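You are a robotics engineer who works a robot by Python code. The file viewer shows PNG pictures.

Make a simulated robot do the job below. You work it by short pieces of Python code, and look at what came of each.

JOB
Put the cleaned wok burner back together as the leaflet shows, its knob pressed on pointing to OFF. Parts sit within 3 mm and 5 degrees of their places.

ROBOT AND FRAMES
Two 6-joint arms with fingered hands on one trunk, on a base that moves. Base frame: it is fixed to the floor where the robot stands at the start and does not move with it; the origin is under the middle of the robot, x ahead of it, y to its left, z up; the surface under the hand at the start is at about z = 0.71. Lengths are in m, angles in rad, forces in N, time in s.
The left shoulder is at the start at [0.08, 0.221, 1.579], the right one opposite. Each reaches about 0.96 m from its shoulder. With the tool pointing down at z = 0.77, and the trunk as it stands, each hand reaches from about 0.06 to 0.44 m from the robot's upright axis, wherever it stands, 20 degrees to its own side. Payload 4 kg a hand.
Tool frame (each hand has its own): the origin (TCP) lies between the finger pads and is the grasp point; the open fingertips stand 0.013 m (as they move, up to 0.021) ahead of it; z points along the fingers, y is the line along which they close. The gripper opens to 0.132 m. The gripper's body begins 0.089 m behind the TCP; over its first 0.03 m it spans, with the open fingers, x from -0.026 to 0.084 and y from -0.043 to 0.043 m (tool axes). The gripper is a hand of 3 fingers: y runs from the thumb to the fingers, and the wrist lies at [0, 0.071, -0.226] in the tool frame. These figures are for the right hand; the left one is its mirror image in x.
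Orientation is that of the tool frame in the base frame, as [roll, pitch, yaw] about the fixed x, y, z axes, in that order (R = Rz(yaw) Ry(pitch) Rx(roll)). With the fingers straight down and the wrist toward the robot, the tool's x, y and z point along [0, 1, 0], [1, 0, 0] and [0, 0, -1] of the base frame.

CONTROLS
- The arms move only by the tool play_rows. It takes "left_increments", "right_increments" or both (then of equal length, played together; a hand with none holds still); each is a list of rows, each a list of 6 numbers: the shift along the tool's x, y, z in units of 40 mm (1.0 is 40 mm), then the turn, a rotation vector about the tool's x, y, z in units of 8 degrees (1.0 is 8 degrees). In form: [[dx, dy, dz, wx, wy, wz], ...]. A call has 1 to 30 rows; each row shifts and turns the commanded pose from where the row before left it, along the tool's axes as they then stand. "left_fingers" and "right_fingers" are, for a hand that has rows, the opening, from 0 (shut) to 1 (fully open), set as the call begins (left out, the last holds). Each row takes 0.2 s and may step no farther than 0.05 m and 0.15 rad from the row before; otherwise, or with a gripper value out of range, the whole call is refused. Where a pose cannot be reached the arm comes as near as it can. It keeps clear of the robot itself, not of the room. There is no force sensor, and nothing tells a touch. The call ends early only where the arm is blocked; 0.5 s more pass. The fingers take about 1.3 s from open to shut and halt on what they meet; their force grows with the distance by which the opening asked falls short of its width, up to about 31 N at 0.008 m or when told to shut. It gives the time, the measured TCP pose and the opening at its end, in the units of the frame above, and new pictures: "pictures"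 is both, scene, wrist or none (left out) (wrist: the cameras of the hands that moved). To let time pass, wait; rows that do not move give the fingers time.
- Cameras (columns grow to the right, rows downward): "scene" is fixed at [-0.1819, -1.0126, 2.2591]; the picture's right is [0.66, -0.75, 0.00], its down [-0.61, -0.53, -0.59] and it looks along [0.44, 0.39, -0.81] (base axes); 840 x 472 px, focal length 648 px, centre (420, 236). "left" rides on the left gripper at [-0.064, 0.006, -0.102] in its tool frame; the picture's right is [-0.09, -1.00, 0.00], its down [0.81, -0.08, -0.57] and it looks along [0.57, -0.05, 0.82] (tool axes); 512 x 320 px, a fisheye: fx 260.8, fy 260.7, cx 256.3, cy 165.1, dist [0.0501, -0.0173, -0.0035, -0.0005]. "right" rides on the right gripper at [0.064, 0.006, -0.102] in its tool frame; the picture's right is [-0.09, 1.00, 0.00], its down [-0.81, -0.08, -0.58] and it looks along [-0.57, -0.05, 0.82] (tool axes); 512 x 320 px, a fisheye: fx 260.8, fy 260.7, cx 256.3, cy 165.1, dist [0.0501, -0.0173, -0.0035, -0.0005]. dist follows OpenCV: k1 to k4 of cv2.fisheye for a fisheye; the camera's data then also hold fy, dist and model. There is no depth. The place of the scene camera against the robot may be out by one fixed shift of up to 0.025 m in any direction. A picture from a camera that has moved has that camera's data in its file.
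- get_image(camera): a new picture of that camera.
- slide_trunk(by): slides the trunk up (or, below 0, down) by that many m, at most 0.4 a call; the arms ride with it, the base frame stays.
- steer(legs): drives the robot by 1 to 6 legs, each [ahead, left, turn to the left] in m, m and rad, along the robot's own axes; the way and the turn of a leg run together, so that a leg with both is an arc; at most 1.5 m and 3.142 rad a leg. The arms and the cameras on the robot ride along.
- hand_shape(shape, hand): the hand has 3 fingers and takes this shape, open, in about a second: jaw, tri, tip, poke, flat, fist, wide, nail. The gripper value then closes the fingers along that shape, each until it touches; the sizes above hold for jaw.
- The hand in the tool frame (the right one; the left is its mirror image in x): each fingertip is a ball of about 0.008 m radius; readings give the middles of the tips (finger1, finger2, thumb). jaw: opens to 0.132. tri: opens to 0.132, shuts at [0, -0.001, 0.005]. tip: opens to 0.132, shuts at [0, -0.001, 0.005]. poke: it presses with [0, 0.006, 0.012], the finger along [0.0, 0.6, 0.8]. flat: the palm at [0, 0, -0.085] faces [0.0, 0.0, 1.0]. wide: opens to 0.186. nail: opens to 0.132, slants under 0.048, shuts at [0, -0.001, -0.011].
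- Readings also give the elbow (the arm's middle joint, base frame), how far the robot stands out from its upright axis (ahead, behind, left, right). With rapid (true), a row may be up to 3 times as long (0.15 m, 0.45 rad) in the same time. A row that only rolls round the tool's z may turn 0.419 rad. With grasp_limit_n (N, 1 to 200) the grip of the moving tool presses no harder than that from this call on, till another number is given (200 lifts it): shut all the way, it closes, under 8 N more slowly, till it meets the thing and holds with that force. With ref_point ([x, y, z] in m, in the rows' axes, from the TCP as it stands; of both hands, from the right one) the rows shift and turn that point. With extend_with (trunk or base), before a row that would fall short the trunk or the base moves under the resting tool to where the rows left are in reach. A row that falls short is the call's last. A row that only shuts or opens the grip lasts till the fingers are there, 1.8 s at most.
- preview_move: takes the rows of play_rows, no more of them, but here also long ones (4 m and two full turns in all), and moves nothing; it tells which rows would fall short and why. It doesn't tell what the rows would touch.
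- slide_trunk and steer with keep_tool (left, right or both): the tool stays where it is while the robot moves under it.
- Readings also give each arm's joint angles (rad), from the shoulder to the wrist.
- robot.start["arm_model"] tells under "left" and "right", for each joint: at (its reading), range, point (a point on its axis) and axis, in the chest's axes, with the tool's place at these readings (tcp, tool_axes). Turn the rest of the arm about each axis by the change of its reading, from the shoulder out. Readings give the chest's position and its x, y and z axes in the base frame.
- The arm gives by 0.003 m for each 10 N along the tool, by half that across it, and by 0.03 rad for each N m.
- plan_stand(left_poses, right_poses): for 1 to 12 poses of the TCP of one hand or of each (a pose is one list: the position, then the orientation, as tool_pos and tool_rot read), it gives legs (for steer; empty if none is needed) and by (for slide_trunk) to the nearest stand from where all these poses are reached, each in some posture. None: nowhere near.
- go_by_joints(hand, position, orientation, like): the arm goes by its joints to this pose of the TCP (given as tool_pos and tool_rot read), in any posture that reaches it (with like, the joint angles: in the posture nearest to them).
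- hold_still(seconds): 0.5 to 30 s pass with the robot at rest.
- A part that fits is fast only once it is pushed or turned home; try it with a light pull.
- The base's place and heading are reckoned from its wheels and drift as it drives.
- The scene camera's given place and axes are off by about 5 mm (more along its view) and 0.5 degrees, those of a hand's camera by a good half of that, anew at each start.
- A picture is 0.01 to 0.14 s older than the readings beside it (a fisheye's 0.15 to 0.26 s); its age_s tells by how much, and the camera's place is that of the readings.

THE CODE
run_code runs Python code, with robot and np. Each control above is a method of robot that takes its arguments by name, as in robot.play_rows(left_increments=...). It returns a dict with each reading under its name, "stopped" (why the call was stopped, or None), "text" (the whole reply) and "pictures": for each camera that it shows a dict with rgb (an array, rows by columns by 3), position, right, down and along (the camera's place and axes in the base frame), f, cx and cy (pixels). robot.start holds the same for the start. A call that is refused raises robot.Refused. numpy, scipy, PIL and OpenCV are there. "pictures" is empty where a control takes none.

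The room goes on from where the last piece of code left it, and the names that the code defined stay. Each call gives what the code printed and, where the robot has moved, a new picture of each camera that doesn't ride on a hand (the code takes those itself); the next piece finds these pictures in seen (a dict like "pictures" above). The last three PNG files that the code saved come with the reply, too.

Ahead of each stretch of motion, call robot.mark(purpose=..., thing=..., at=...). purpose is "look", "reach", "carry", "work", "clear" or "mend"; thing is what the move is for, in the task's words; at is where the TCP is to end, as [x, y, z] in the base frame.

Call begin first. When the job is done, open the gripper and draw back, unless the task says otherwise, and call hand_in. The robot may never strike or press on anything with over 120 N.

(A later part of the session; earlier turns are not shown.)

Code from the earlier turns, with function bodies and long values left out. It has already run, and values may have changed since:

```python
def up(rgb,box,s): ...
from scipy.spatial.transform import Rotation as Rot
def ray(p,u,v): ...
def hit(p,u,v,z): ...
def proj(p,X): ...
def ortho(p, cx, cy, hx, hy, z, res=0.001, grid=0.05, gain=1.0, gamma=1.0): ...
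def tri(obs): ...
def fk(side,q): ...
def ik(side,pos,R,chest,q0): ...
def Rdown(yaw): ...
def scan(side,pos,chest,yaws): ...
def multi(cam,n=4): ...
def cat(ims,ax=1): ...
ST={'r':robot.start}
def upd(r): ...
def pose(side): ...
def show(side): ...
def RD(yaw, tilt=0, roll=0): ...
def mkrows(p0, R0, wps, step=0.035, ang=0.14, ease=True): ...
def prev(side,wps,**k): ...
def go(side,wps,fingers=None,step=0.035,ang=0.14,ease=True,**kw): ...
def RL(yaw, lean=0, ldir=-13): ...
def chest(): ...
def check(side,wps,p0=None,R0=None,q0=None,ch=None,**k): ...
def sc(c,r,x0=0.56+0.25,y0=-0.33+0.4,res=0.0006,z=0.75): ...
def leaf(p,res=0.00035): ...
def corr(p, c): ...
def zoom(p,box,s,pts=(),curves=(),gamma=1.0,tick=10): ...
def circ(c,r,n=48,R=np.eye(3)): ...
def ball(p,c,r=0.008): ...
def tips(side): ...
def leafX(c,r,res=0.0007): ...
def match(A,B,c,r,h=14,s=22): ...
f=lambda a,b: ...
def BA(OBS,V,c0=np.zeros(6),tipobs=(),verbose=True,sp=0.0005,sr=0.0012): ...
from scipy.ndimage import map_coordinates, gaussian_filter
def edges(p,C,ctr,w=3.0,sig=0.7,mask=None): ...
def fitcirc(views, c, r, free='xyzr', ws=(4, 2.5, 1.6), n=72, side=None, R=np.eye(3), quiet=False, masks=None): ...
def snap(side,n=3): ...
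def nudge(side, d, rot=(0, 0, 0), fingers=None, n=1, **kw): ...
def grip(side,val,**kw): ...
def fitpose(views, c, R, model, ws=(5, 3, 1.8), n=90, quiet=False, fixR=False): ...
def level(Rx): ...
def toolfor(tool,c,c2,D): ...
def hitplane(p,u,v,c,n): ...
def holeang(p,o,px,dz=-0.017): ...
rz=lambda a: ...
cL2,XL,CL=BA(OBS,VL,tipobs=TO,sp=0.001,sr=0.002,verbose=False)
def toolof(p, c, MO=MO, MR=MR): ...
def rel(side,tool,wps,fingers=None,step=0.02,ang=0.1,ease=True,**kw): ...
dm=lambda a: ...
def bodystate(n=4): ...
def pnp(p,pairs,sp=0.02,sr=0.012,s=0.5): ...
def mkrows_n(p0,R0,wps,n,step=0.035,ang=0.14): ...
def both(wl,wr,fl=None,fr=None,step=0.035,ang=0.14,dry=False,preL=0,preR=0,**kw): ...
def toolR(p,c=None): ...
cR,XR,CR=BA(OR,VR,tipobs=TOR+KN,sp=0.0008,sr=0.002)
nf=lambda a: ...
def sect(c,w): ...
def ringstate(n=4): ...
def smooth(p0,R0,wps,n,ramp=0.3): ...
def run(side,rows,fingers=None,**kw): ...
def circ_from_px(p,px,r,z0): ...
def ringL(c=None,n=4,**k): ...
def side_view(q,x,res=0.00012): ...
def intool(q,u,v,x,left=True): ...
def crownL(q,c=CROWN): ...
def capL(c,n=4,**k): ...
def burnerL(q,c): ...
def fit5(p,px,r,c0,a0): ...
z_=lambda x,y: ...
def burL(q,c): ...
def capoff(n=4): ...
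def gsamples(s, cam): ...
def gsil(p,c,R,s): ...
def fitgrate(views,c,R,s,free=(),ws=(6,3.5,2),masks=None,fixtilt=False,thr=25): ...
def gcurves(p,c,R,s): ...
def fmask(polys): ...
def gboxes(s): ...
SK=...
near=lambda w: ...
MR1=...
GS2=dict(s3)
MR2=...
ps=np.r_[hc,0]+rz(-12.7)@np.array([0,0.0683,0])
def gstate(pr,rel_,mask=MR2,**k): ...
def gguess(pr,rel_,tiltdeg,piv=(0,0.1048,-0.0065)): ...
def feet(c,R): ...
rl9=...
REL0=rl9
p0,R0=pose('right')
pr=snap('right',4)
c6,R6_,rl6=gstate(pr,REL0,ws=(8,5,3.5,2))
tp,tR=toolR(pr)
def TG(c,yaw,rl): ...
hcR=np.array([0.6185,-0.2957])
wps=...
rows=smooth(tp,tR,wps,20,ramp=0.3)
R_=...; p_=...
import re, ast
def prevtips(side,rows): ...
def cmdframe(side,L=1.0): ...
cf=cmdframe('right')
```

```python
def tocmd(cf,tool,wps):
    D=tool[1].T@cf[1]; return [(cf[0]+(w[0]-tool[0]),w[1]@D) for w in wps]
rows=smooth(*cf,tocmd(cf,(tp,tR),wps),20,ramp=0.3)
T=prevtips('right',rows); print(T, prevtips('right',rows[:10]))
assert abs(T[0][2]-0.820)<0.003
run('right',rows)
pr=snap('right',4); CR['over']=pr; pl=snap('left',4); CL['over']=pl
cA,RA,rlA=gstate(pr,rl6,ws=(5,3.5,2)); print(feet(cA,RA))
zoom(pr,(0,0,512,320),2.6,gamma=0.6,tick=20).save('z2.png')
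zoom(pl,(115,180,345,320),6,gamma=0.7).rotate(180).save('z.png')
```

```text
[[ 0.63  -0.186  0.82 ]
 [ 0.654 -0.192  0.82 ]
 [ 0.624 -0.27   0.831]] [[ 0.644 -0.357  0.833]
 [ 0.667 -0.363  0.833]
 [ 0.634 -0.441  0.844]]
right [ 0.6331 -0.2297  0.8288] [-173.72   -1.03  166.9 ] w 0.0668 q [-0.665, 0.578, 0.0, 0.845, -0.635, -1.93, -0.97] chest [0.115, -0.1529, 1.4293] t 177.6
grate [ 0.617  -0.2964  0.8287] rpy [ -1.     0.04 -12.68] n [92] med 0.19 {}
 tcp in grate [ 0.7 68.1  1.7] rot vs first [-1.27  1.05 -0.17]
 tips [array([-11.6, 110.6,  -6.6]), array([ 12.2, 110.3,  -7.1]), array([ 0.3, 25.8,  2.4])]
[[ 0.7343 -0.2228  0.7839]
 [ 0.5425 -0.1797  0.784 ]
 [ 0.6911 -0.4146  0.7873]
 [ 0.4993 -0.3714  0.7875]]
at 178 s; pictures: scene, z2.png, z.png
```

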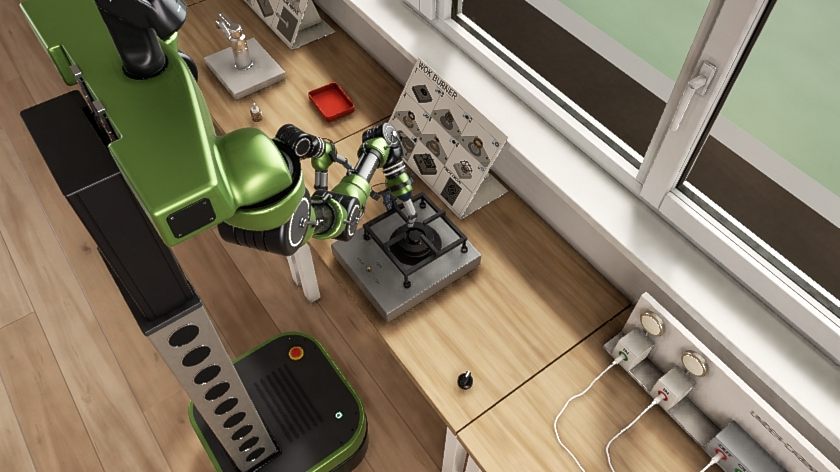

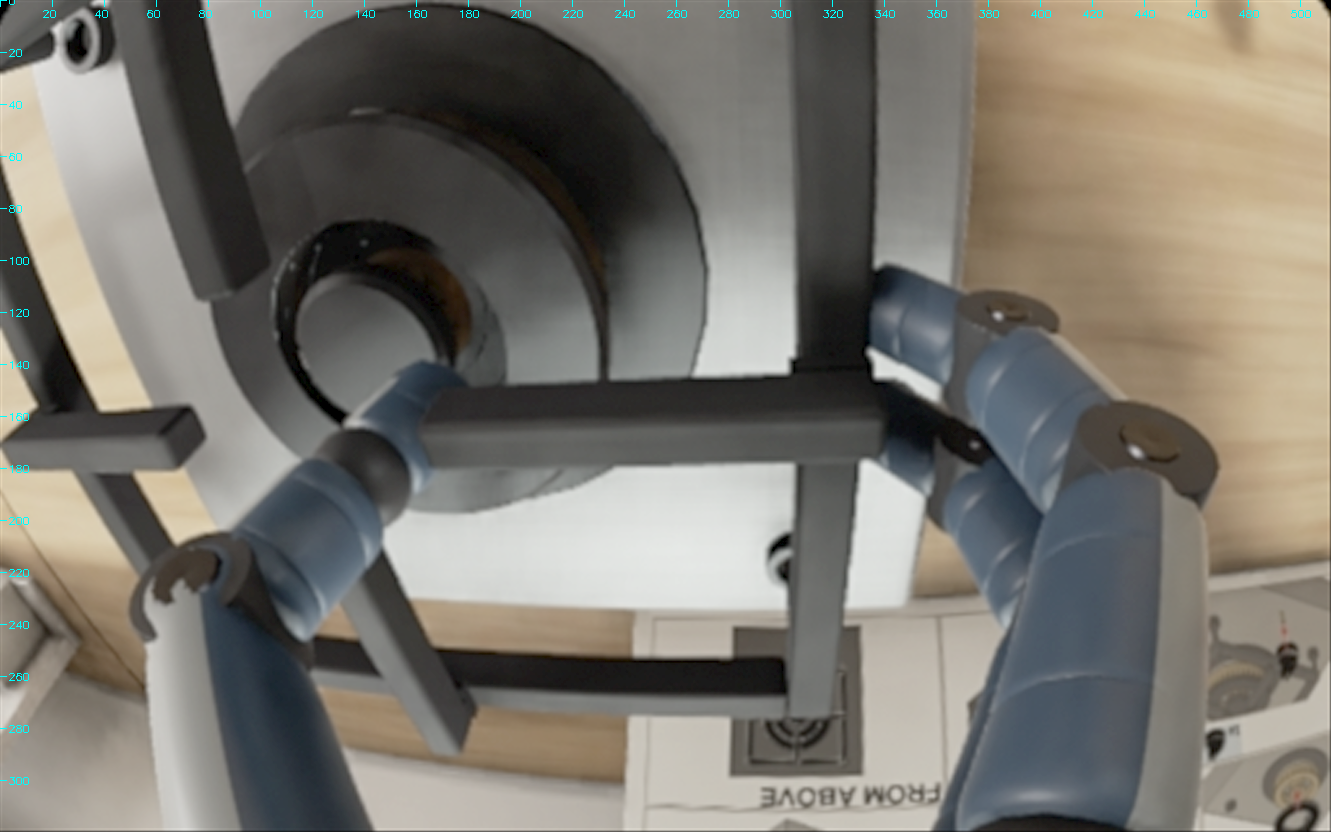

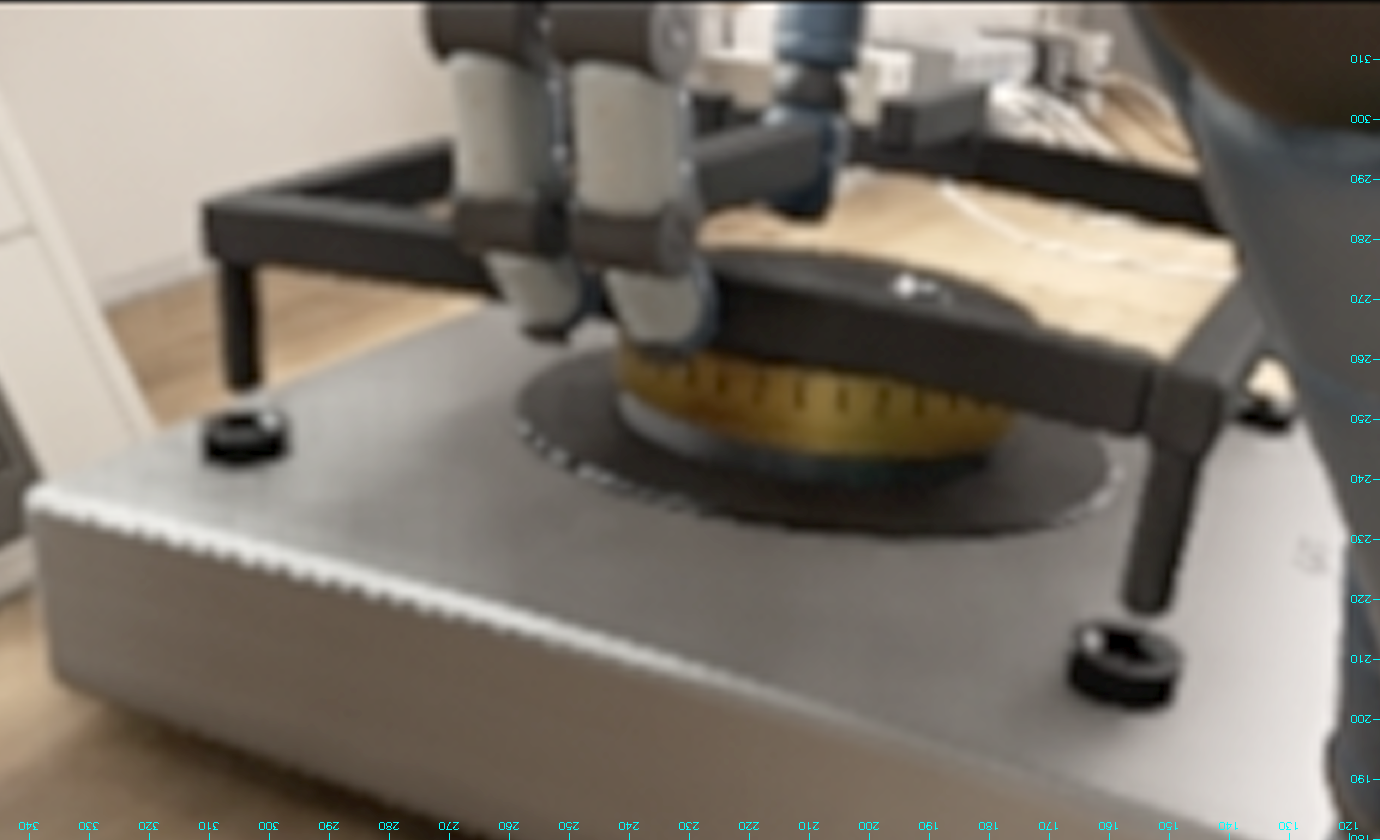

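```python
def dark_center(p,v,u0,u1):
    g=p['rgb'].astype(float).mean(2); us=np.arange(u0,u1,0.1); pr_=map_coordinates(g,[np.full_like(us,v),us],order=3)
    pr_=gaussian_filter(pr_,4,mode='nearest'); gr=np.gradient(pr_); return us[gr.argmin()],us[gr.argmax()]
def footline(p,vs,u0,u1):
    out=[]
    for v in vs:
        a,b=dark_center(p,v,u0,u1); out.append(((a+b)/2,v,b-a))
    return np.array(out)
print(footline(pl,np.arange(220,241,3),141,162).round(2)); print(footline(pl,np.arange(257,274,3),297,313).round(2))
print('sock FL',footline(CL['park'],np.arange(203,214,1),144,174).round(2)); print('sock RL',footline(CL['park'],np.arange(243,251,1),293,316).round(2))
cat([zoom(pl,(135,195,185,250),12,gamma=0.6,tick=5),zoom(pl,(280,235,330,290),12,gamma=0.6,tick=5)]).save('z.png')
d=fitcirc([pr],[0.619,-0.2955,0.771],0.0742,free='xyz',ws=(5,3,2),n=144,masks=[lambda a: sect(130,75)(a)|sect(-100,12)(a)|sect(20,25)(a)])
cv=[circ(d[:3],d[3],144)]+[circ(np.r_[v+d[:2]-[0.618,-0.293],d[2]+0.005],0.0095,24) for v in SK.values()]
zoom(pr,(0,0,400,260),3.4,gamma=0.6,tick=20,curves=cv).save('z2.png')
print((cA-d[:3])*1e3)
```

```text
[[153.65 220.     8.7 ]
 [153.35 223.     9.1 ]
 [152.5  226.     9.2 ]
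 [151.9  229.     9.6 ]
 [151.1  232.     9.8 ]
 [150.5  235.     9.6 ]
 [149.85 238.     9.3 ]]
[[304.15 257.     6.7 ]
 [304.5  260.     6.8 ]
 [304.7  263.     6.6 ]
 [304.7  266.     6.6 ]
 [304.95 269.     7.1 ]
 [305.15 272.     6.9 ]]
sock FL [[158.1  203.    15.8 ]
 [159.   204.    18.  ]
 [159.05 205.    18.3 ]
 [158.95 206.    18.7 ]
 [158.65 207.    19.3 ]
 [158.5  208.    19.6 ]
 [158.6  209.    19.6 ]
 [153.   210.    -3.2 ]
 [159.   211.     7.6 ]
 [164.05 212.    -2.5 ]
 [164.25 213.    -2.5 ]]
sock RL [[304.95 243.    14.5 ]
 [304.8  244.    14.6 ]
 [304.85 245.    14.5 ]
 [304.85 246.    14.9 ]
 [304.8  247.    15.2 ]
 [304.7  248.    15.2 ]
 [305.4  249.     6.2 ]
 [307.15 250.     9.7 ]]
circle [ 0.6174 -0.2962  0.7713  0.0742] n [66] med 0.19
[-0.3992 -0.1731 57.3251]
at 178 s; pictures: z.png, z2.png
```

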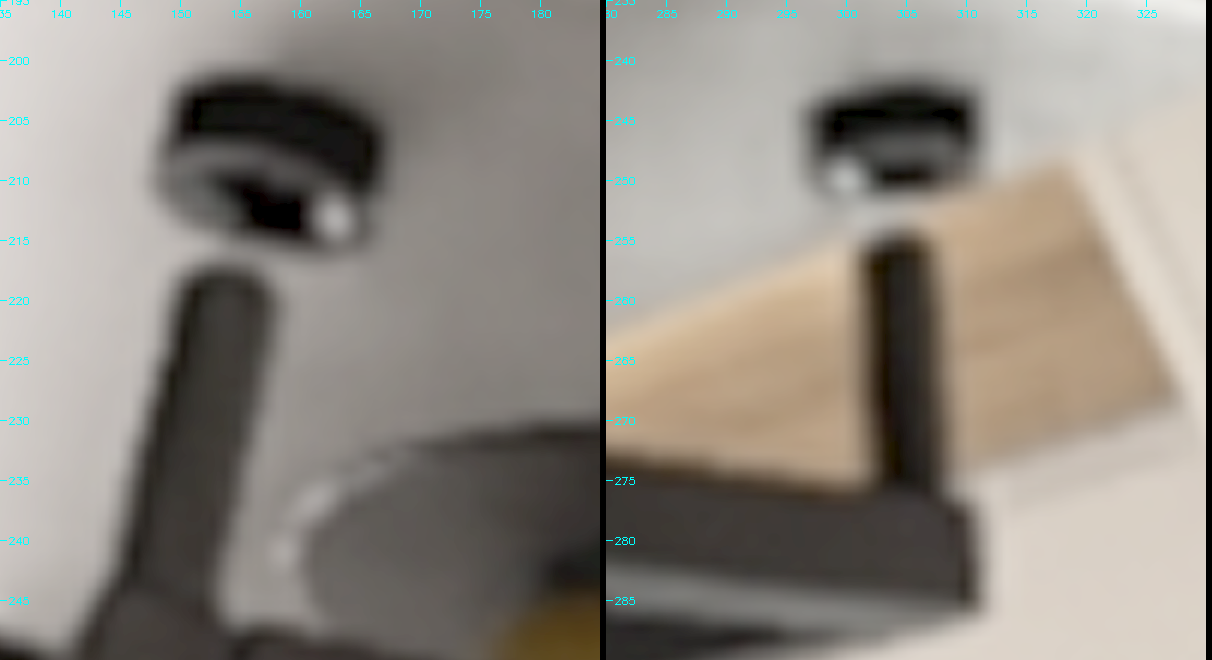

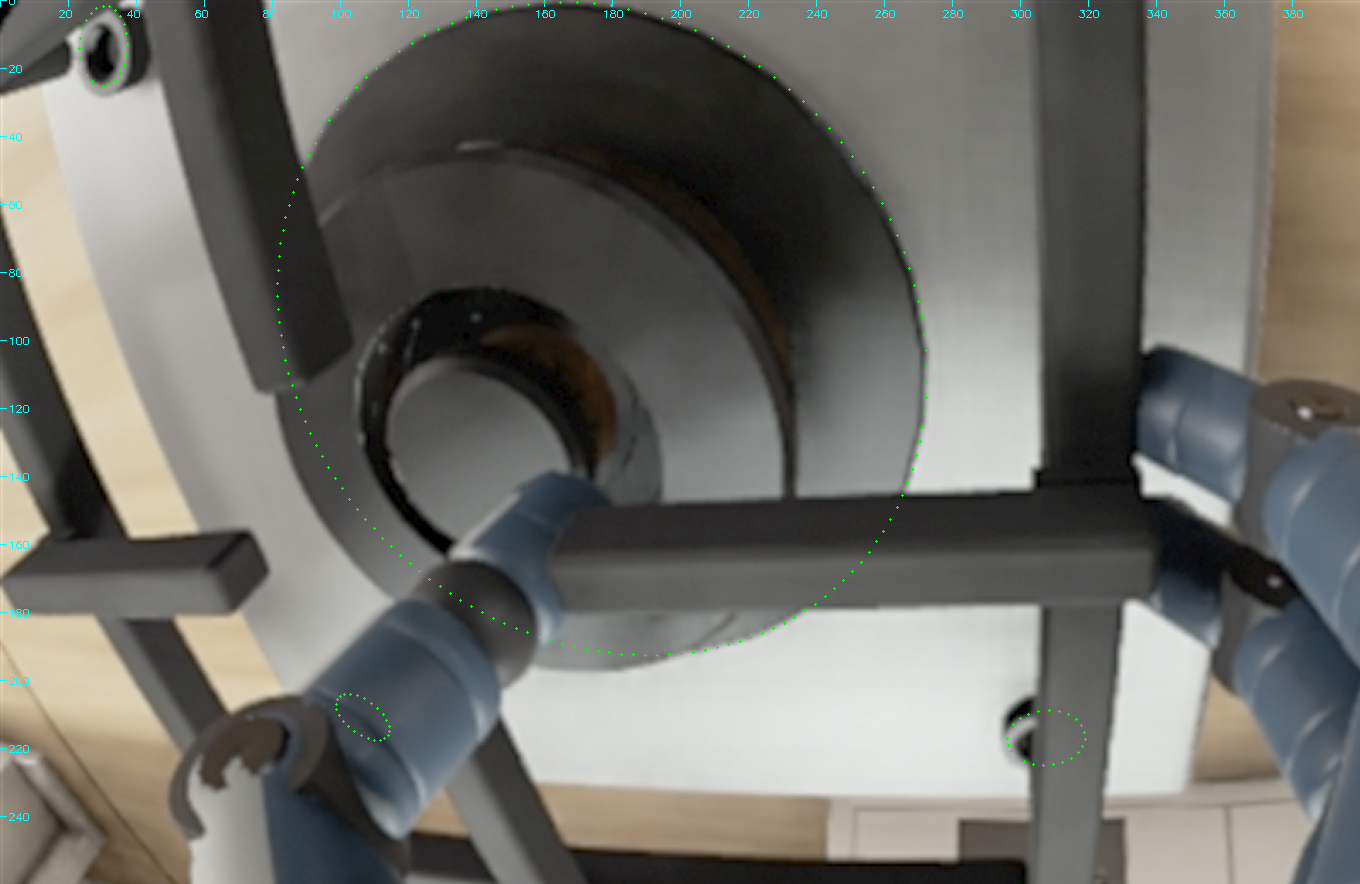

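```python
def edgepts(p,a,b,n=12,w=3,sign=0):
    a=np.array(a,float); b=np.array(b,float); t=(b-a)/np.linalg.norm(b-a); nn=np.array([t[1],-t[0]]); ss=np.arange(-w,w+.01,0.1)
    im=gaussian_filter(p['rgb'].astype(float),(0.6,0.6,0)); out=[]
    for s_ in np.linspace(0,1,n):
        q=a+s_*(b-a)+ss[:,None]*nn; pr_=np.stack([map_coordinates(im[...,k],[q[:,1],q[:,0]],order=3) for k in range(3)],1)
        g=np.gradient(gaussian_filter(pr_,(3,0),mode='nearest'),axis=0); g=np.linalg.norm(g,axis=1) if sign==0 else sign*g.mean(1)
        out.append(q[g.argmax()])
    return np.array(out)
def dirof(p,uv,z):
    X=np.array([hit(p,u,v,z) for u,v in uv]); m=X.mean(0); U,S,V=np.linalg.svd(X-m); d=V[0]*np.sign(V[0][0]+V[0][1]*0.5); return m,np.degrees(np.arctan2(d[1],d[0])),S[1]/np.sqrt(len(X))
def bearing(p,uv): 
    d=np.array([ray(p,u,v) for u,v in uv]); return np.arctan2(d[:,1],d[:,0])
def lateral(p,quiet=False):
    out={}
    for k,(sl,sr,fl,fr) in dict(FL=(((149.6,204),(148.4,209)),((167,206),(166.2,211)),((149.2,221),(147,232)),((157.8,223),(155.6,234))),
                                RL=(((297.3,245),(297.3,249)),((311.3,243.5),(311.3,247.5)),((301,257),(301.5,268)),((307.3,256),(308,267)))).items():
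        bs=[bearing(p,edgepts(p,*e,n=5,w=2.2,sign=sg)).mean() for e,sg in ((sl,-1),(sr,1),(fl,-1),(fr,1))]
        D=np.linalg.norm(SK[k]-p['position'][:2]); b=np.mean(bs[:2]); off=(np.mean(bs[2:])-b)*D
        out[k]=(off,np.array([-np.sin(b),np.cos(b)])); print(k,'sock w',round((bs[1]-bs[0])*D*1e3,1),'foot w',round((bs[3]-bs[2])*D*1e3,1),'foot off mm',round(off*1e3,2),'along',out[k][1].round(2))
    return out
lateral(pl)
print('hob left edge',dirof(pr,edgepts(pr,(374.5,5),(372,90),w=3),0.7695))
print('hob rear edge',dirof(pr,edgepts(pr,(160,231),(290,234),w=2.5),0.7695))
print('hob right edge',dirof(pr,edgepts(pr,(15,45),(55,150),w=5),0.7695))
f=fitcirc([pr],np.r_[SK['FR']+d[:2]-[0.618,-0.293],0.7765],0.0062,free='xyr',ws=(2.5,1.5),n=32); print('FR socket vs foot',(f[:2]-feet(cA,RA)[3][:2])*1e3)
zoom(pr,(0,0,60,45),16,gamma=0.6,tick=5,curves=[circ(f[:3],f[3],32),circ(feet(cA,RA)[3],0.0045,24)]).save('z2.png')
```

```text
FL sock w 19.5 foot w 9.2 foot off mm -0.82 along [ 0.99 -0.11]
RL sock w 19.8 foot w 8.7 foot off mm -0.35 along [0.88 0.48]
hob left edge (array([ 0.6144, -0.154 ,  0.7695]), -11.926770184397702, 0.00027183009562469136)
hob rear edge (array([ 0.7455, -0.3048,  0.7695]), 77.48556652048367, 0.00020295627336923956)
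hob right edge (array([ 0.5591, -0.4236,  0.7695]), -12.412686814286552, 0.00013321843912025142)
circle [ 0.5    -0.3727  0.7765  0.0071] n [32] med 0.12
FR socket vs foot [ 0.7019 -1.2448]
at 178 s; pictures: z2.png
```

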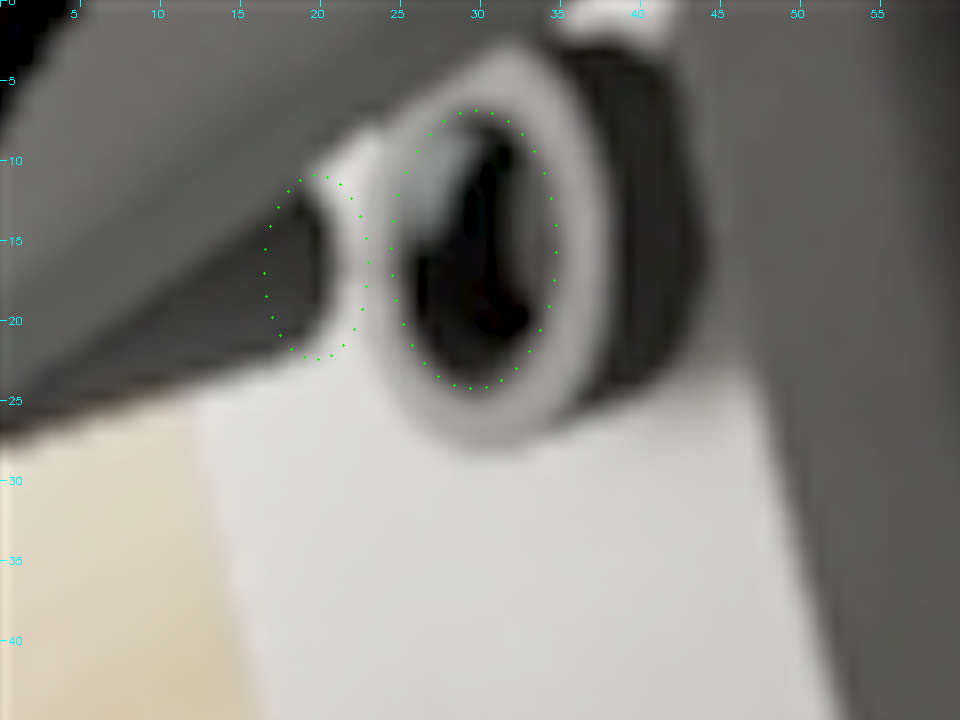

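```python
cf=cmdframe('right'); tp,tR=toolR(pr)
ct=np.array([0.6177,-0.2964,0.8115])
wps=[TG(ct+[0,0,0.0095],-12.4,rlA),TG(ct,-12.4,rlA)]
print([(w[0]-tp)*1e3 for w in wps])
run('right',smooth(*cf,tocmd(cf,(tp,tR),wps),7))
pr=snap('right',4); CR['seat']=pr; pl=snap('left',4); CL['seat']=pl
cB,RB,rlB=gstate(pr,rlA,ws=(5,3.5,2)); print(feet(cB,RB))
d=fitcirc([pr],d[:3],0.0742,free='xyz',ws=(5,3,2),n=144,masks=[lambda a: sect(130,70)(a)|sect(30,15)(a)]); print((cB-d[:3])*1e3)
zoom(pr,(0,0,512,320),2.6,gamma=0.6,tick=20).save('z2.png')
zoom(pl,(115,180,345,320),6,gamma=0.7).rotate(180).save('z.png')
```

```text
[array([ 0.3695,  0.059 , -6.4803]), array([  0.3695,   0.059 , -15.9803])]
right [ 0.6351 -0.2296  0.8167] [-174.75   -0.69  167.36] w 0.0668 q [-0.66, 0.586, 0.0, 0.791, -0.621, -1.878, -0.946] chest [0.1154, -0.153, 1.4293] t 179.3
grate [ 0.6207 -0.2972  0.8142] rpy [ -0.29   0.96 -12.68] n [91] med 0.2 {}
 tcp in grate [ 0.5 68.1  1.6] rot vs first [-1.29 -0.22  0.07]
 tips [array([-11.8, 110.6,  -7. ]), array([ 12. , 110.4,  -7. ]), array([ 0.3, 25.8,  2.4])]
[[ 0.7374 -0.2229  0.769 ]
 [ 0.5457 -0.1798  0.7724]
 [ 0.6943 -0.4148  0.77  ]
 [ 0.5025 -0.3716  0.7734]]
circle [ 0.6203 -0.2958  0.7705  0.0742] n [51] med 0.18
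[ 0.4677 -1.4293 43.7315]
at 179 s; pictures: scene, z2.png, z.png
```

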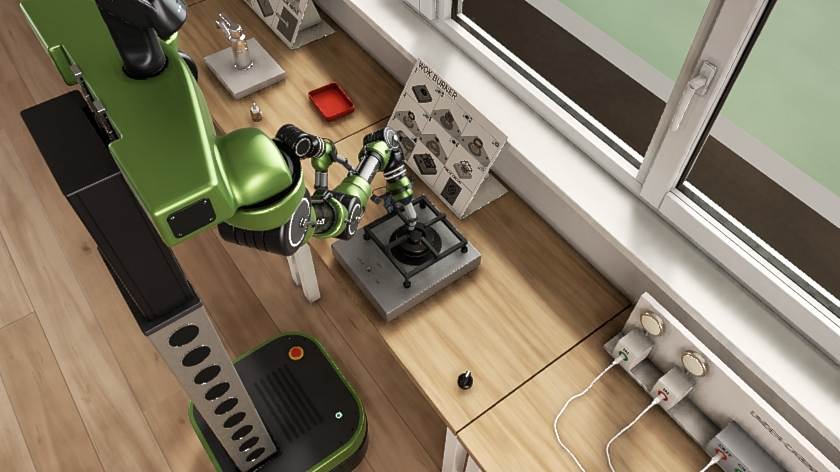

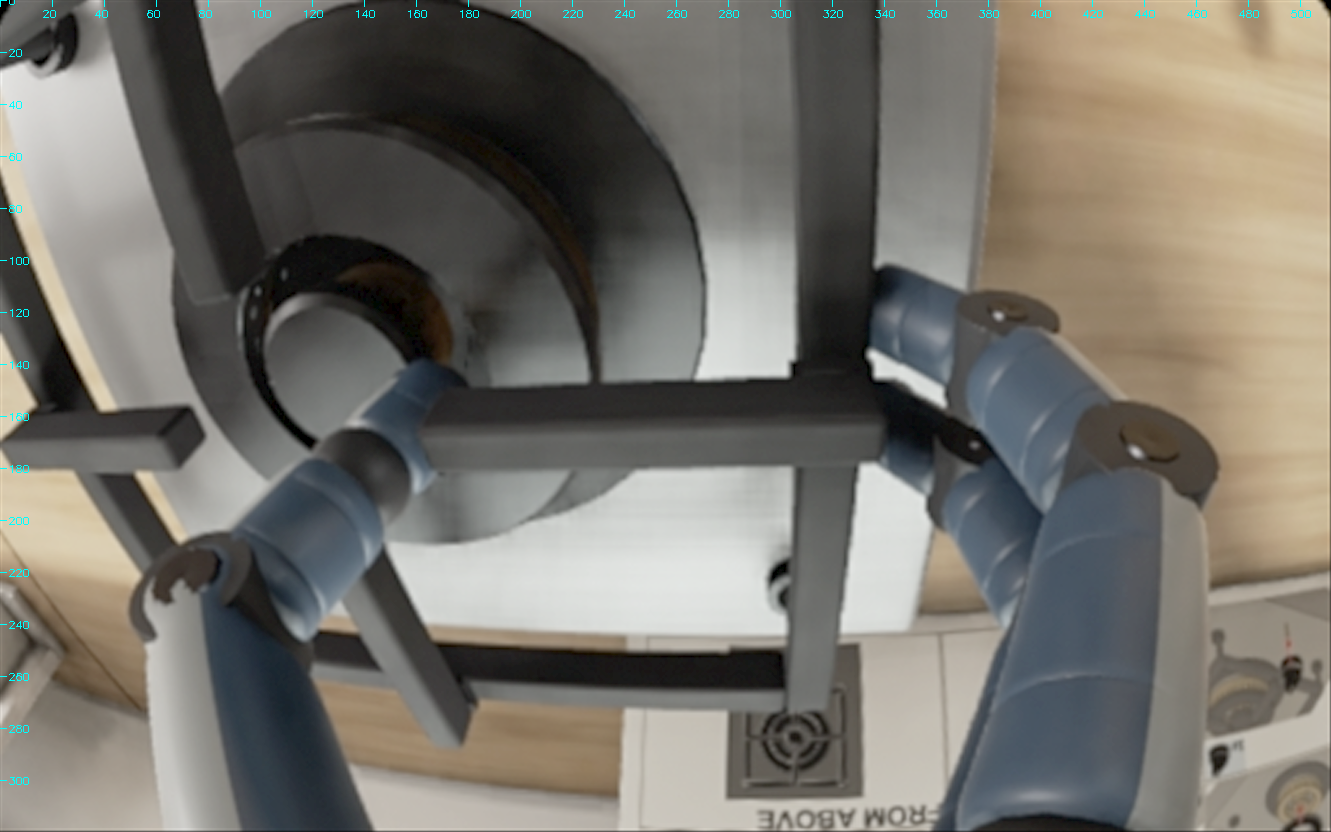

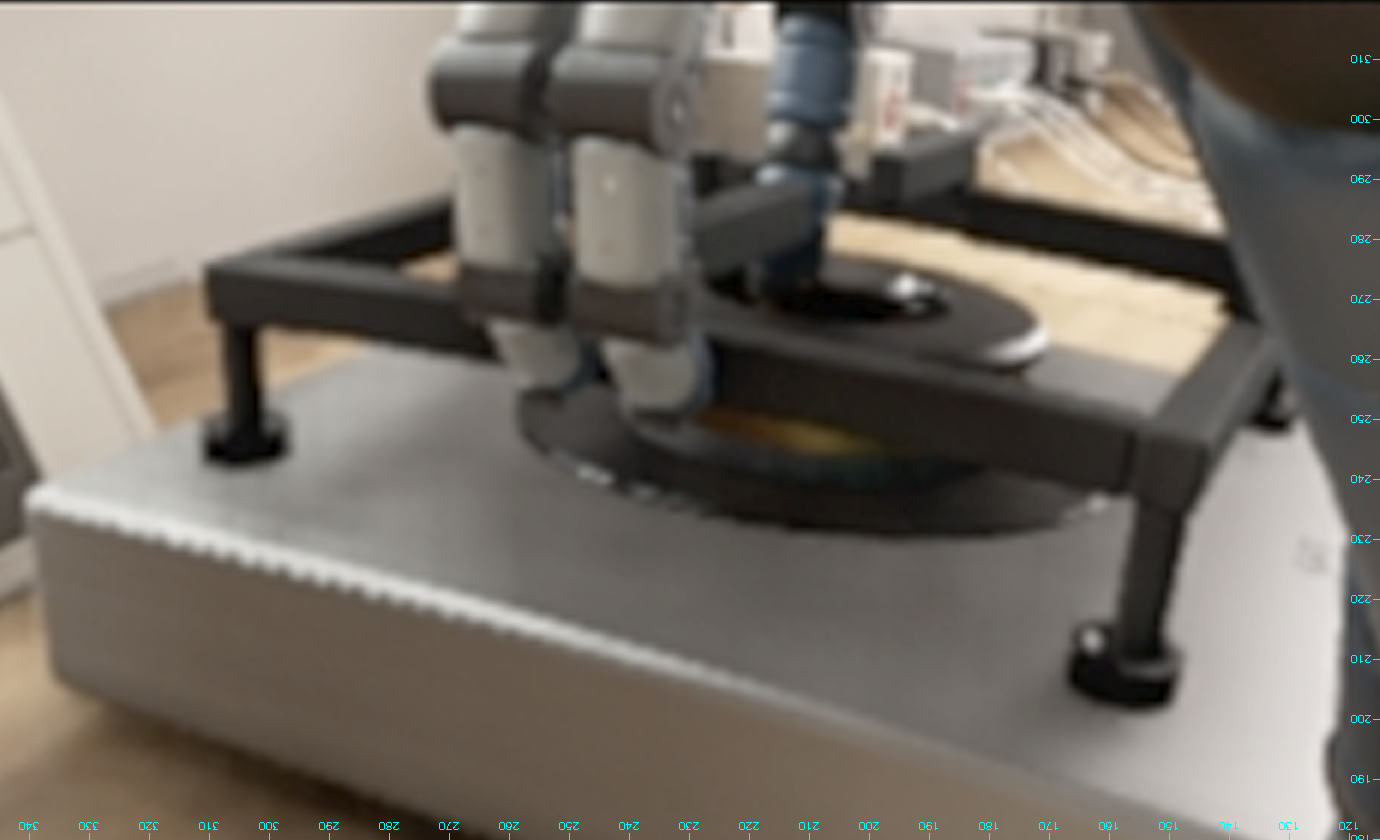

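```python
p0_=CL['over']
cat([cat([zoom(q,(135,195,185,265),9,gamma=0.5,tick=5).rotate(180),zoom(q,(280,230,330,300),9,gamma=0.5,tick=5).rotate(180),zoom(q,(120,235,150,305),9,gamma=0.5,tick=5).rotate(180)]) for q in (p0_,pl)],0).save('z.png')
zoom(pr,(0,0,60,45),16,gamma=0.5,tick=5).save('z2.png')
def zdrop(uv0,uv1,X):
    o=[]
    for uv in (uv0,uv1):
        dd=ray(p0_,*uv.mean(0)); D=np.linalg.norm(X-p0_['position'][:2]); o.append(p0_['position'][2]+dd[2]/np.hypot(dd[0],dd[1])*D)
    return np.round(o,4),round((o[1]-o[0])*1e3,1)
print('front',zdrop(edgepts(p0_,(156,247.5),(166,249),w=3,sign=0),edgepts(pl,(156,236),(166,237.5),w=3,sign=0),SK['FL']))
print('rear',zdrop(edgepts(p0_,(285,273.5),(298,275),w=3,sign=0),edgepts(pl,(285,262.5),(298,264),w=3,sign=0),SK['RL']))
for k,(sl,sr,fl,fr) in dict(FL=(((149.6,204),(148.8,207)),((167,206),(166.2,211)),((149.8,218),(148.4,228)),((158.4,220),(156.8,229))),RL=(((297.3,245),(297.3,249)),((311.3,243.5),(311.3,247.5)),((300.6,254),(301,261)),((307,253),(307.3,261)))).items():
    bs=[bearing(pl,edgepts(pl,*e,n=5,w=2.2,sign=sg)).mean() for e,sg in ((sl,-1),(sr,1),(fl,-1),(fr,1))]
    D=np.linalg.norm(SK[k]-pl['position'][:2]); print(k,(bs[1]-bs[0])*D*1e3,(bs[3]-bs[2])*D*1e3,'off',(np.mean(bs[2:])-np.mean(bs[:2]))*D*1e3)
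print(cmdframe('right')[0],pose('right')[0])
```

```text
front (array([0.8149, 0.8038]), -11.1)
rear (array([0.8113, 0.7975]), -13.8)
FL 19.528812060979032 9.084704877503711 off -0.4887970157628317
RL 19.725076511678836 8.636980158620528 off -0.2650229205105759
[ 0.6337 -0.2299  0.8139] [ 0.6351 -0.2296  0.8167]
at 179 s; pictures: scene, z.png, z2.png
```

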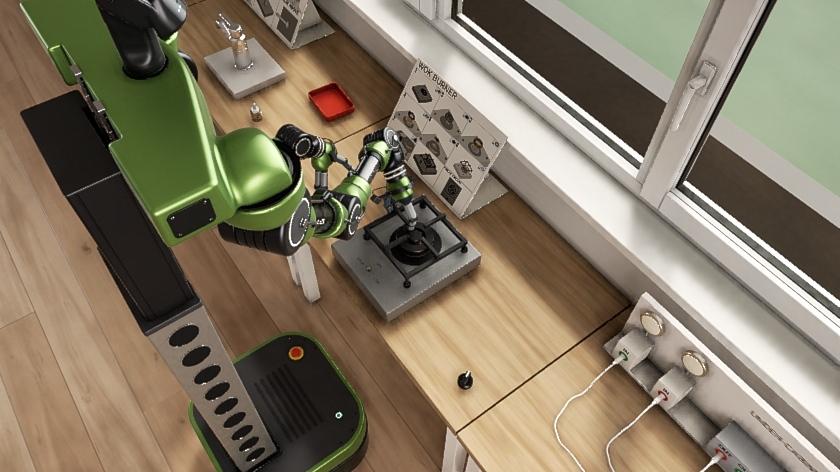

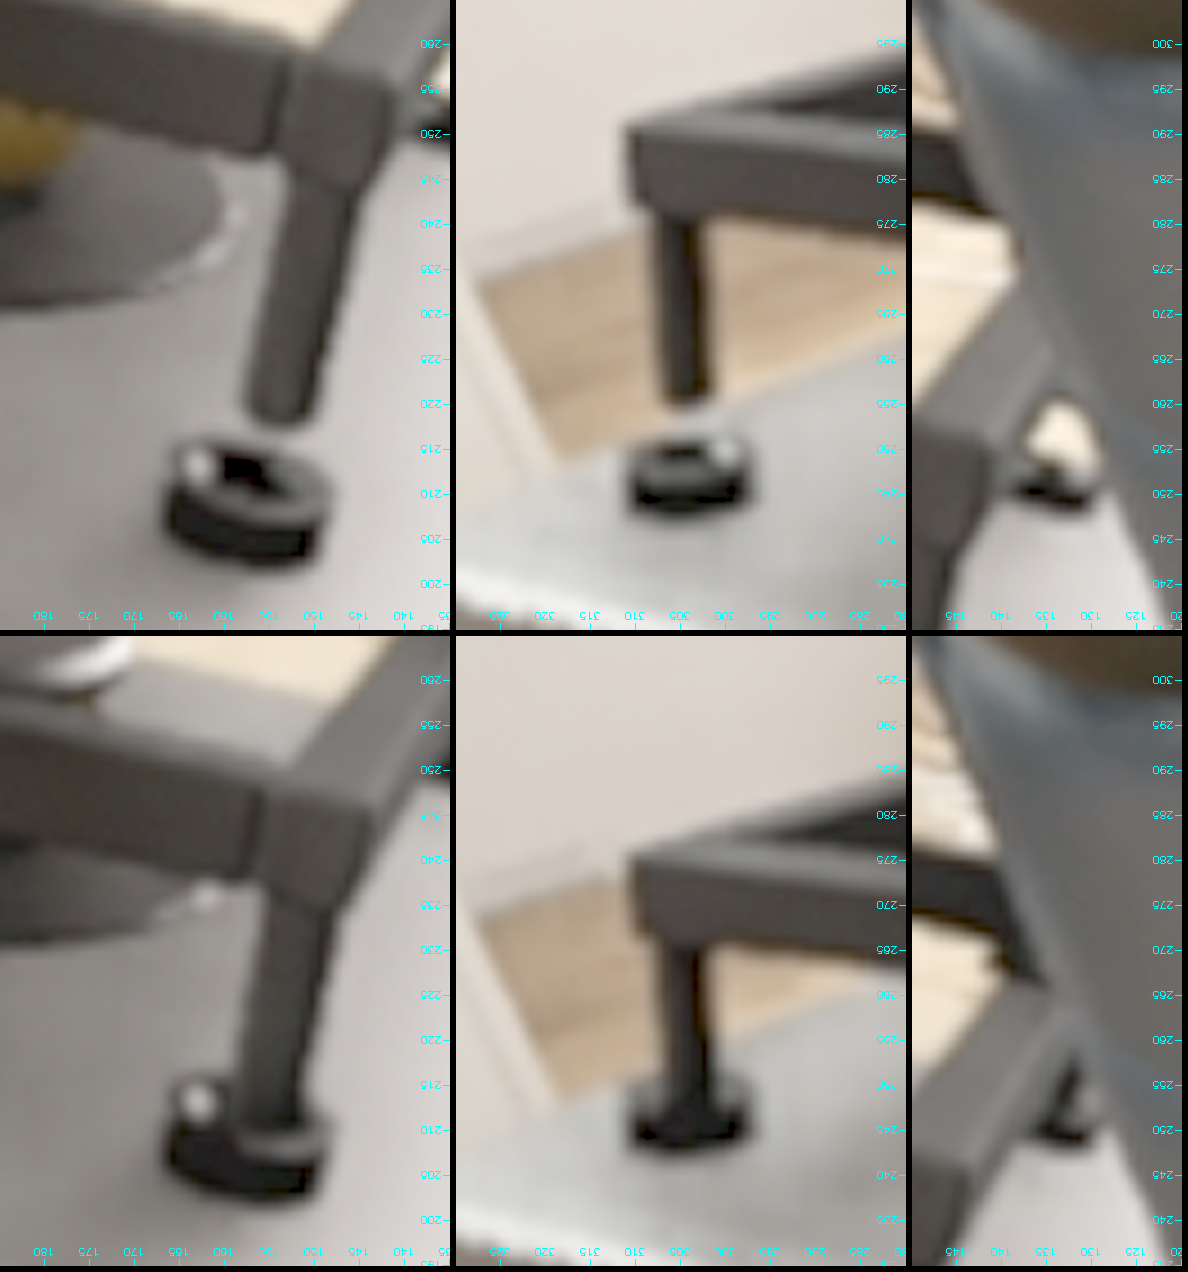

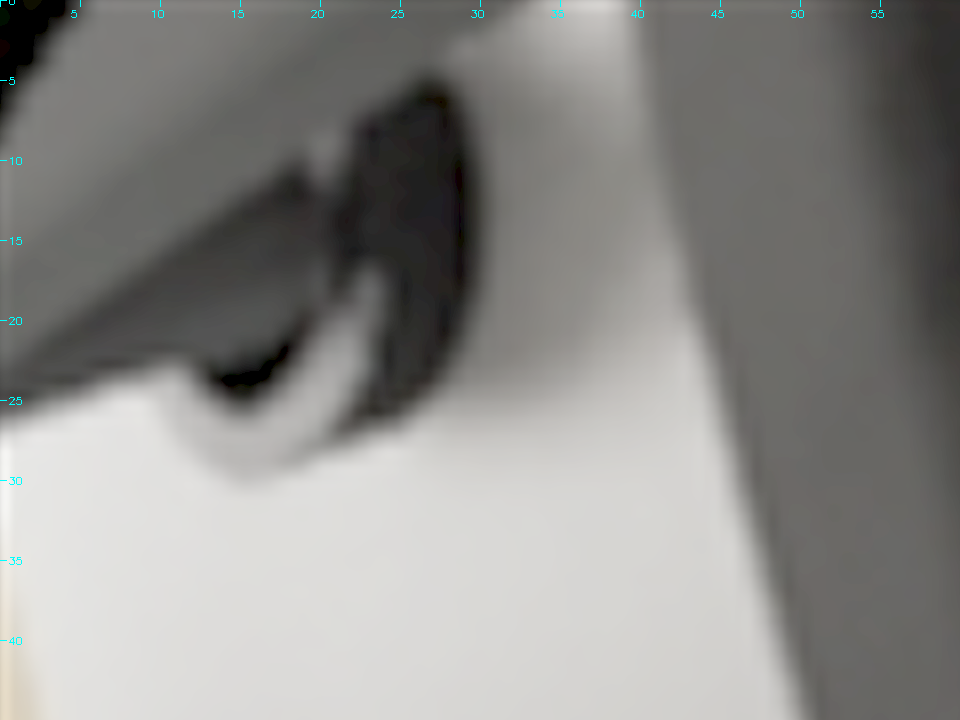

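```python
ims=[]
for k in ('over','seat'):
    q=CR[k]
    dd=fitcirc([q],[0.619,-0.296,0.771],0.0742,free='xyz',ws=(5,3,2),n=144,masks=[lambda a: sect(130,70)(a)|sect(30,12)(a)],quiet=True)
    cc=fitcirc([q],dd[:3]+[0,0,0.0375],0.0178,free='xyr',ws=(4,2.5,1.5),masks=[sect(215,110)],quiet=True)
    ri=fitcirc([q],dd[:3]+[0,0.0015,0.033],0.0303,free='xyr',ws=(4,2.5,1.5),masks=[sect(210,70)],quiet=True)
    ro=fitcirc([q],dd[:3]+[0,0.0015,0.033],0.0521,free='xy',ws=(4,2.5,1.5),n=144,masks=[lambda a: sect(150,60)(a)|sect(-70,25)(a)|sect(0,20)(a)],quiet=True)
    print(k,dd.round(4),'cap',((cc[:3]-dd[:3])*1e3).round(1),cc[3].round(4),'ring in',((ri[:3]-dd[:3])*1e3).round(1),ri[3].round(4),'out',((ro[:3]-dd[:3])*1e3).round(1))
    ims.append(zoom(q,(60,35,250,215),3.6,gamma=0.6,tick=20,curves=[circ(x[:3],x[3],60) for x in (cc,ri,ro)]))
cat(ims).save('z2.png')
cat([zoom(q,(185,255,235,305),9,gamma=0.45,tick=5).rotate(180) for q in (CL['park'],CL['over'],CL['seat'])]).save('z.png')
```

```text
over [ 0.6174 -0.2962  0.7714  0.0742] cap [-0.7 -1.4 37.5] 0.0177 ring in [ 1.9  2.5 33. ] 0.0312 out [ 0.2  2.9 33. ]
seat [ 0.6203 -0.2958  0.7704  0.0742] cap [ 0.6 -1.1 37.5] 0.0179 ring in [ 2.   2.5 33. ] 0.0312 out [ 0.2  2.9 33. ]
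at 179 s; pictures: z2.png, z.png
```

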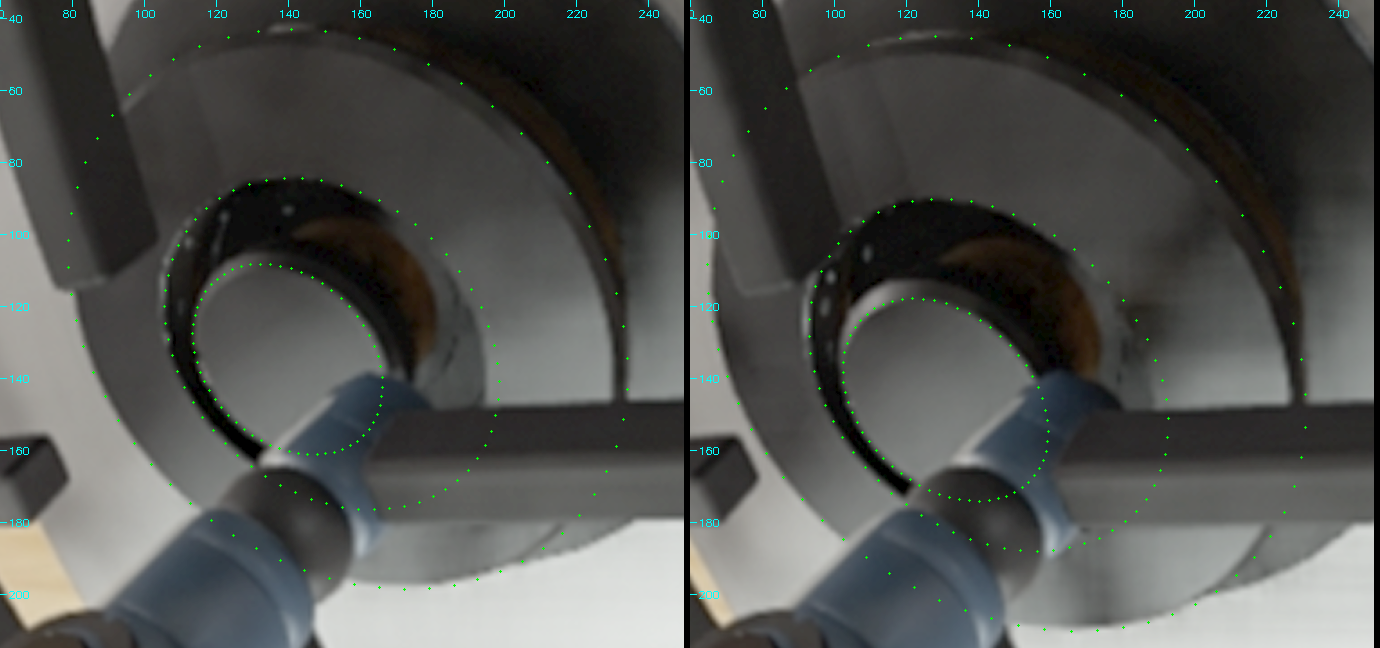

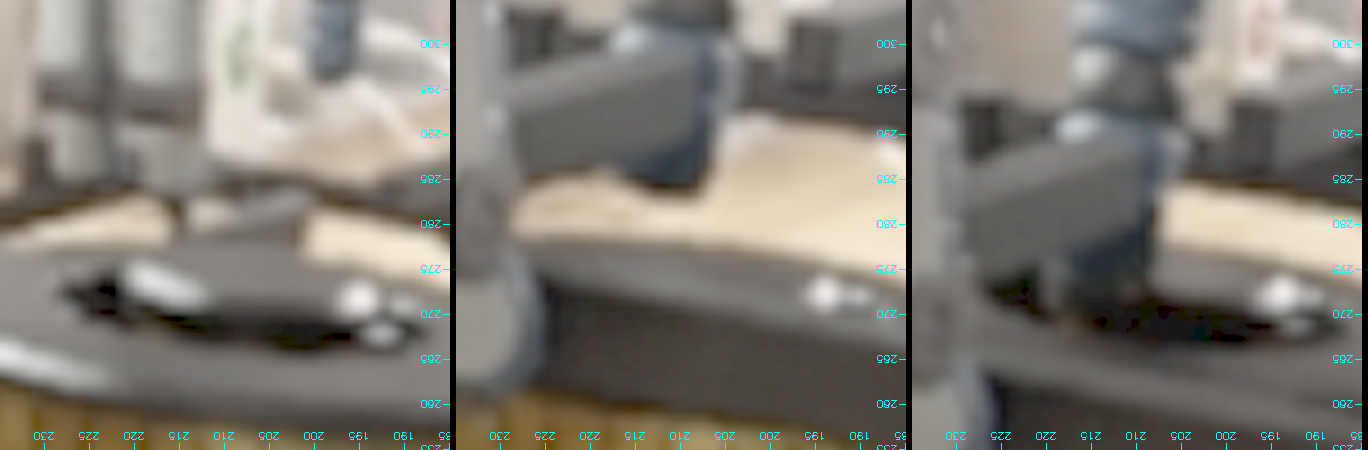

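```python
cf=cmdframe('right')
gyv=rz(-12.5)@np.array([0,1.,0])
Rn=Rot.from_rotvec(np.radians(-0.8)*gyv).as_matrix()@cf[1]
run('right',smooth(*cf,[(cf[0]+gyv*0.0016+[0,0,0.0012],Rn)],2))
pr=snap('right',4); pl=snap('left',4)
cB,RB,rlB=gstate(pr,rlB,ws=(5,3.5,2))
dd=fitcirc([pr],[0.619,-0.296,0.771],0.0742,free='xyz',ws=(5,3,2),n=144,masks=[lambda a: sect(130,70)(a)|sect(30,12)(a)]); print((cB-dd[:3])*1e3)
cat([zoom(pl,(135,195,185,265),9,gamma=0.5,tick=5).rotate(180),zoom(pl,(280,230,330,300),9,gamma=0.5,tick=5).rotate(180),zoom(pr,(0,0,50,70),9,gamma=0.5,tick=5)]).save('z.png')
```

```text
right [ 0.635  -0.2291  0.817 ] [-174.24   -0.23  167.3 ] w 0.0663 q [-0.665, 0.585, 0.0, 0.792, -0.628, -1.878, -0.937] chest [0.1154, -0.1541, 1.4288] t 180.0
grate [ 0.6188 -0.2972  0.8156] rpy [ -0.51   1.17 -12.71] n [90] med 0.2 {}
 tcp in grate [ 0.4 68.2  1.5] rot vs first [-1.32 -0.96  0.02]
 tips [array([-11.7, 110.6,  -7.3]), array([ 12.1, 110.5,  -7. ]), array([ 0.2, 25.9,  2.2])]
circle [ 0.6181 -0.2959  0.7723  0.0742] n [49] med 0.19
[ 0.6947 -1.3695 43.2224]
at 180 s; pictures: scene, z.png
```

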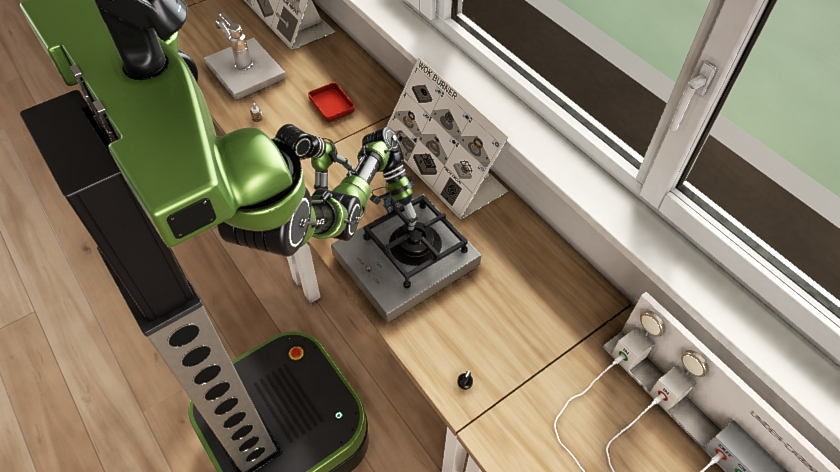

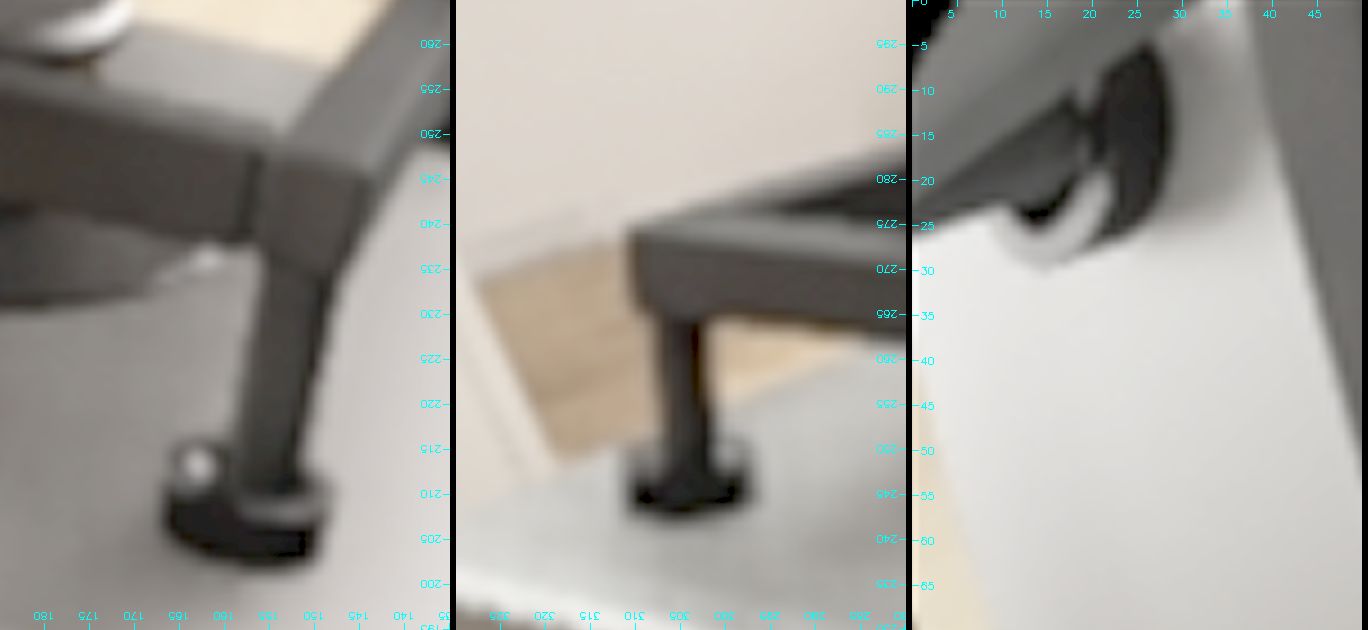

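```python
robot.mark(purpose='clear',thing='pan support',at=[0.634,-0.231,0.86])
r=upd(robot.play_rows(right_increments=[[0.]*6]*2,right_fingers=0.60)); show('right'); print(r['right_fingertips'])
pr=snap('right',4); pl=snap('left',4); CR['rel']=pr; CL['rel']=pl
cB,RB,rlB=gstate(pr,rlB,mask=MR1|MR2,ws=(8,5,3.5,2))
dd=fitcirc([pr],[0.619,-0.296,0.771],0.0742,free='xyz',ws=(5,3,2),n=144,masks=[lambda a: sect(130,70)(a)|sect(30,12)(a)]); print((cB-dd[:3])*1e3)
cat([zoom(pl,(135,195,185,265),9,gamma=0.5,tick=5).rotate(180),zoom(pl,(280,230,330,300),9,gamma=0.5,tick=5).rotate(180),zoom(pr,(0,0,50,70),9,gamma=0.5,tick=5)]).save('z.png')
zoom(pr,(0,0,512,320),2.6,gamma=0.6,tick=20,curves=gcurves(pr,cB,RB,GS2)).save('z2.png')
```

```text
right [ 0.6324 -0.2282  0.8161] [-174.47    0.11  167.25] w 0.0798 q [-0.667, 0.581, 0.0, 0.801, -0.627, -1.878, -0.935] chest [0.113, -0.1522, 1.4293] t 182.0
[[0.0118, 0.0477, 0.005], [-0.0125, 0.0486, 0.0051], [0.0003, -0.0495, 0.0033]]
grate [ 0.6187 -0.2959  0.8116] rpy [ -0.03   0.1  -12.75] n [96] med 0.19 {}
 tcp in grate [-0.7 69.3  5.1] rot vs first [-1.59 -0.01  0.12]
 tips [array([-12.4, 116.3,  -4.5]), array([ 11.9, 117.2,  -4.6]), array([-1. , 19.7,  6.5])]
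circle [ 0.6184 -0.2949  0.7716  0.0742] n [53] med 0.2
[ 0.3539 -1.0598 39.9907]
at 182 s; pictures: scene, z.png, z2.png
```

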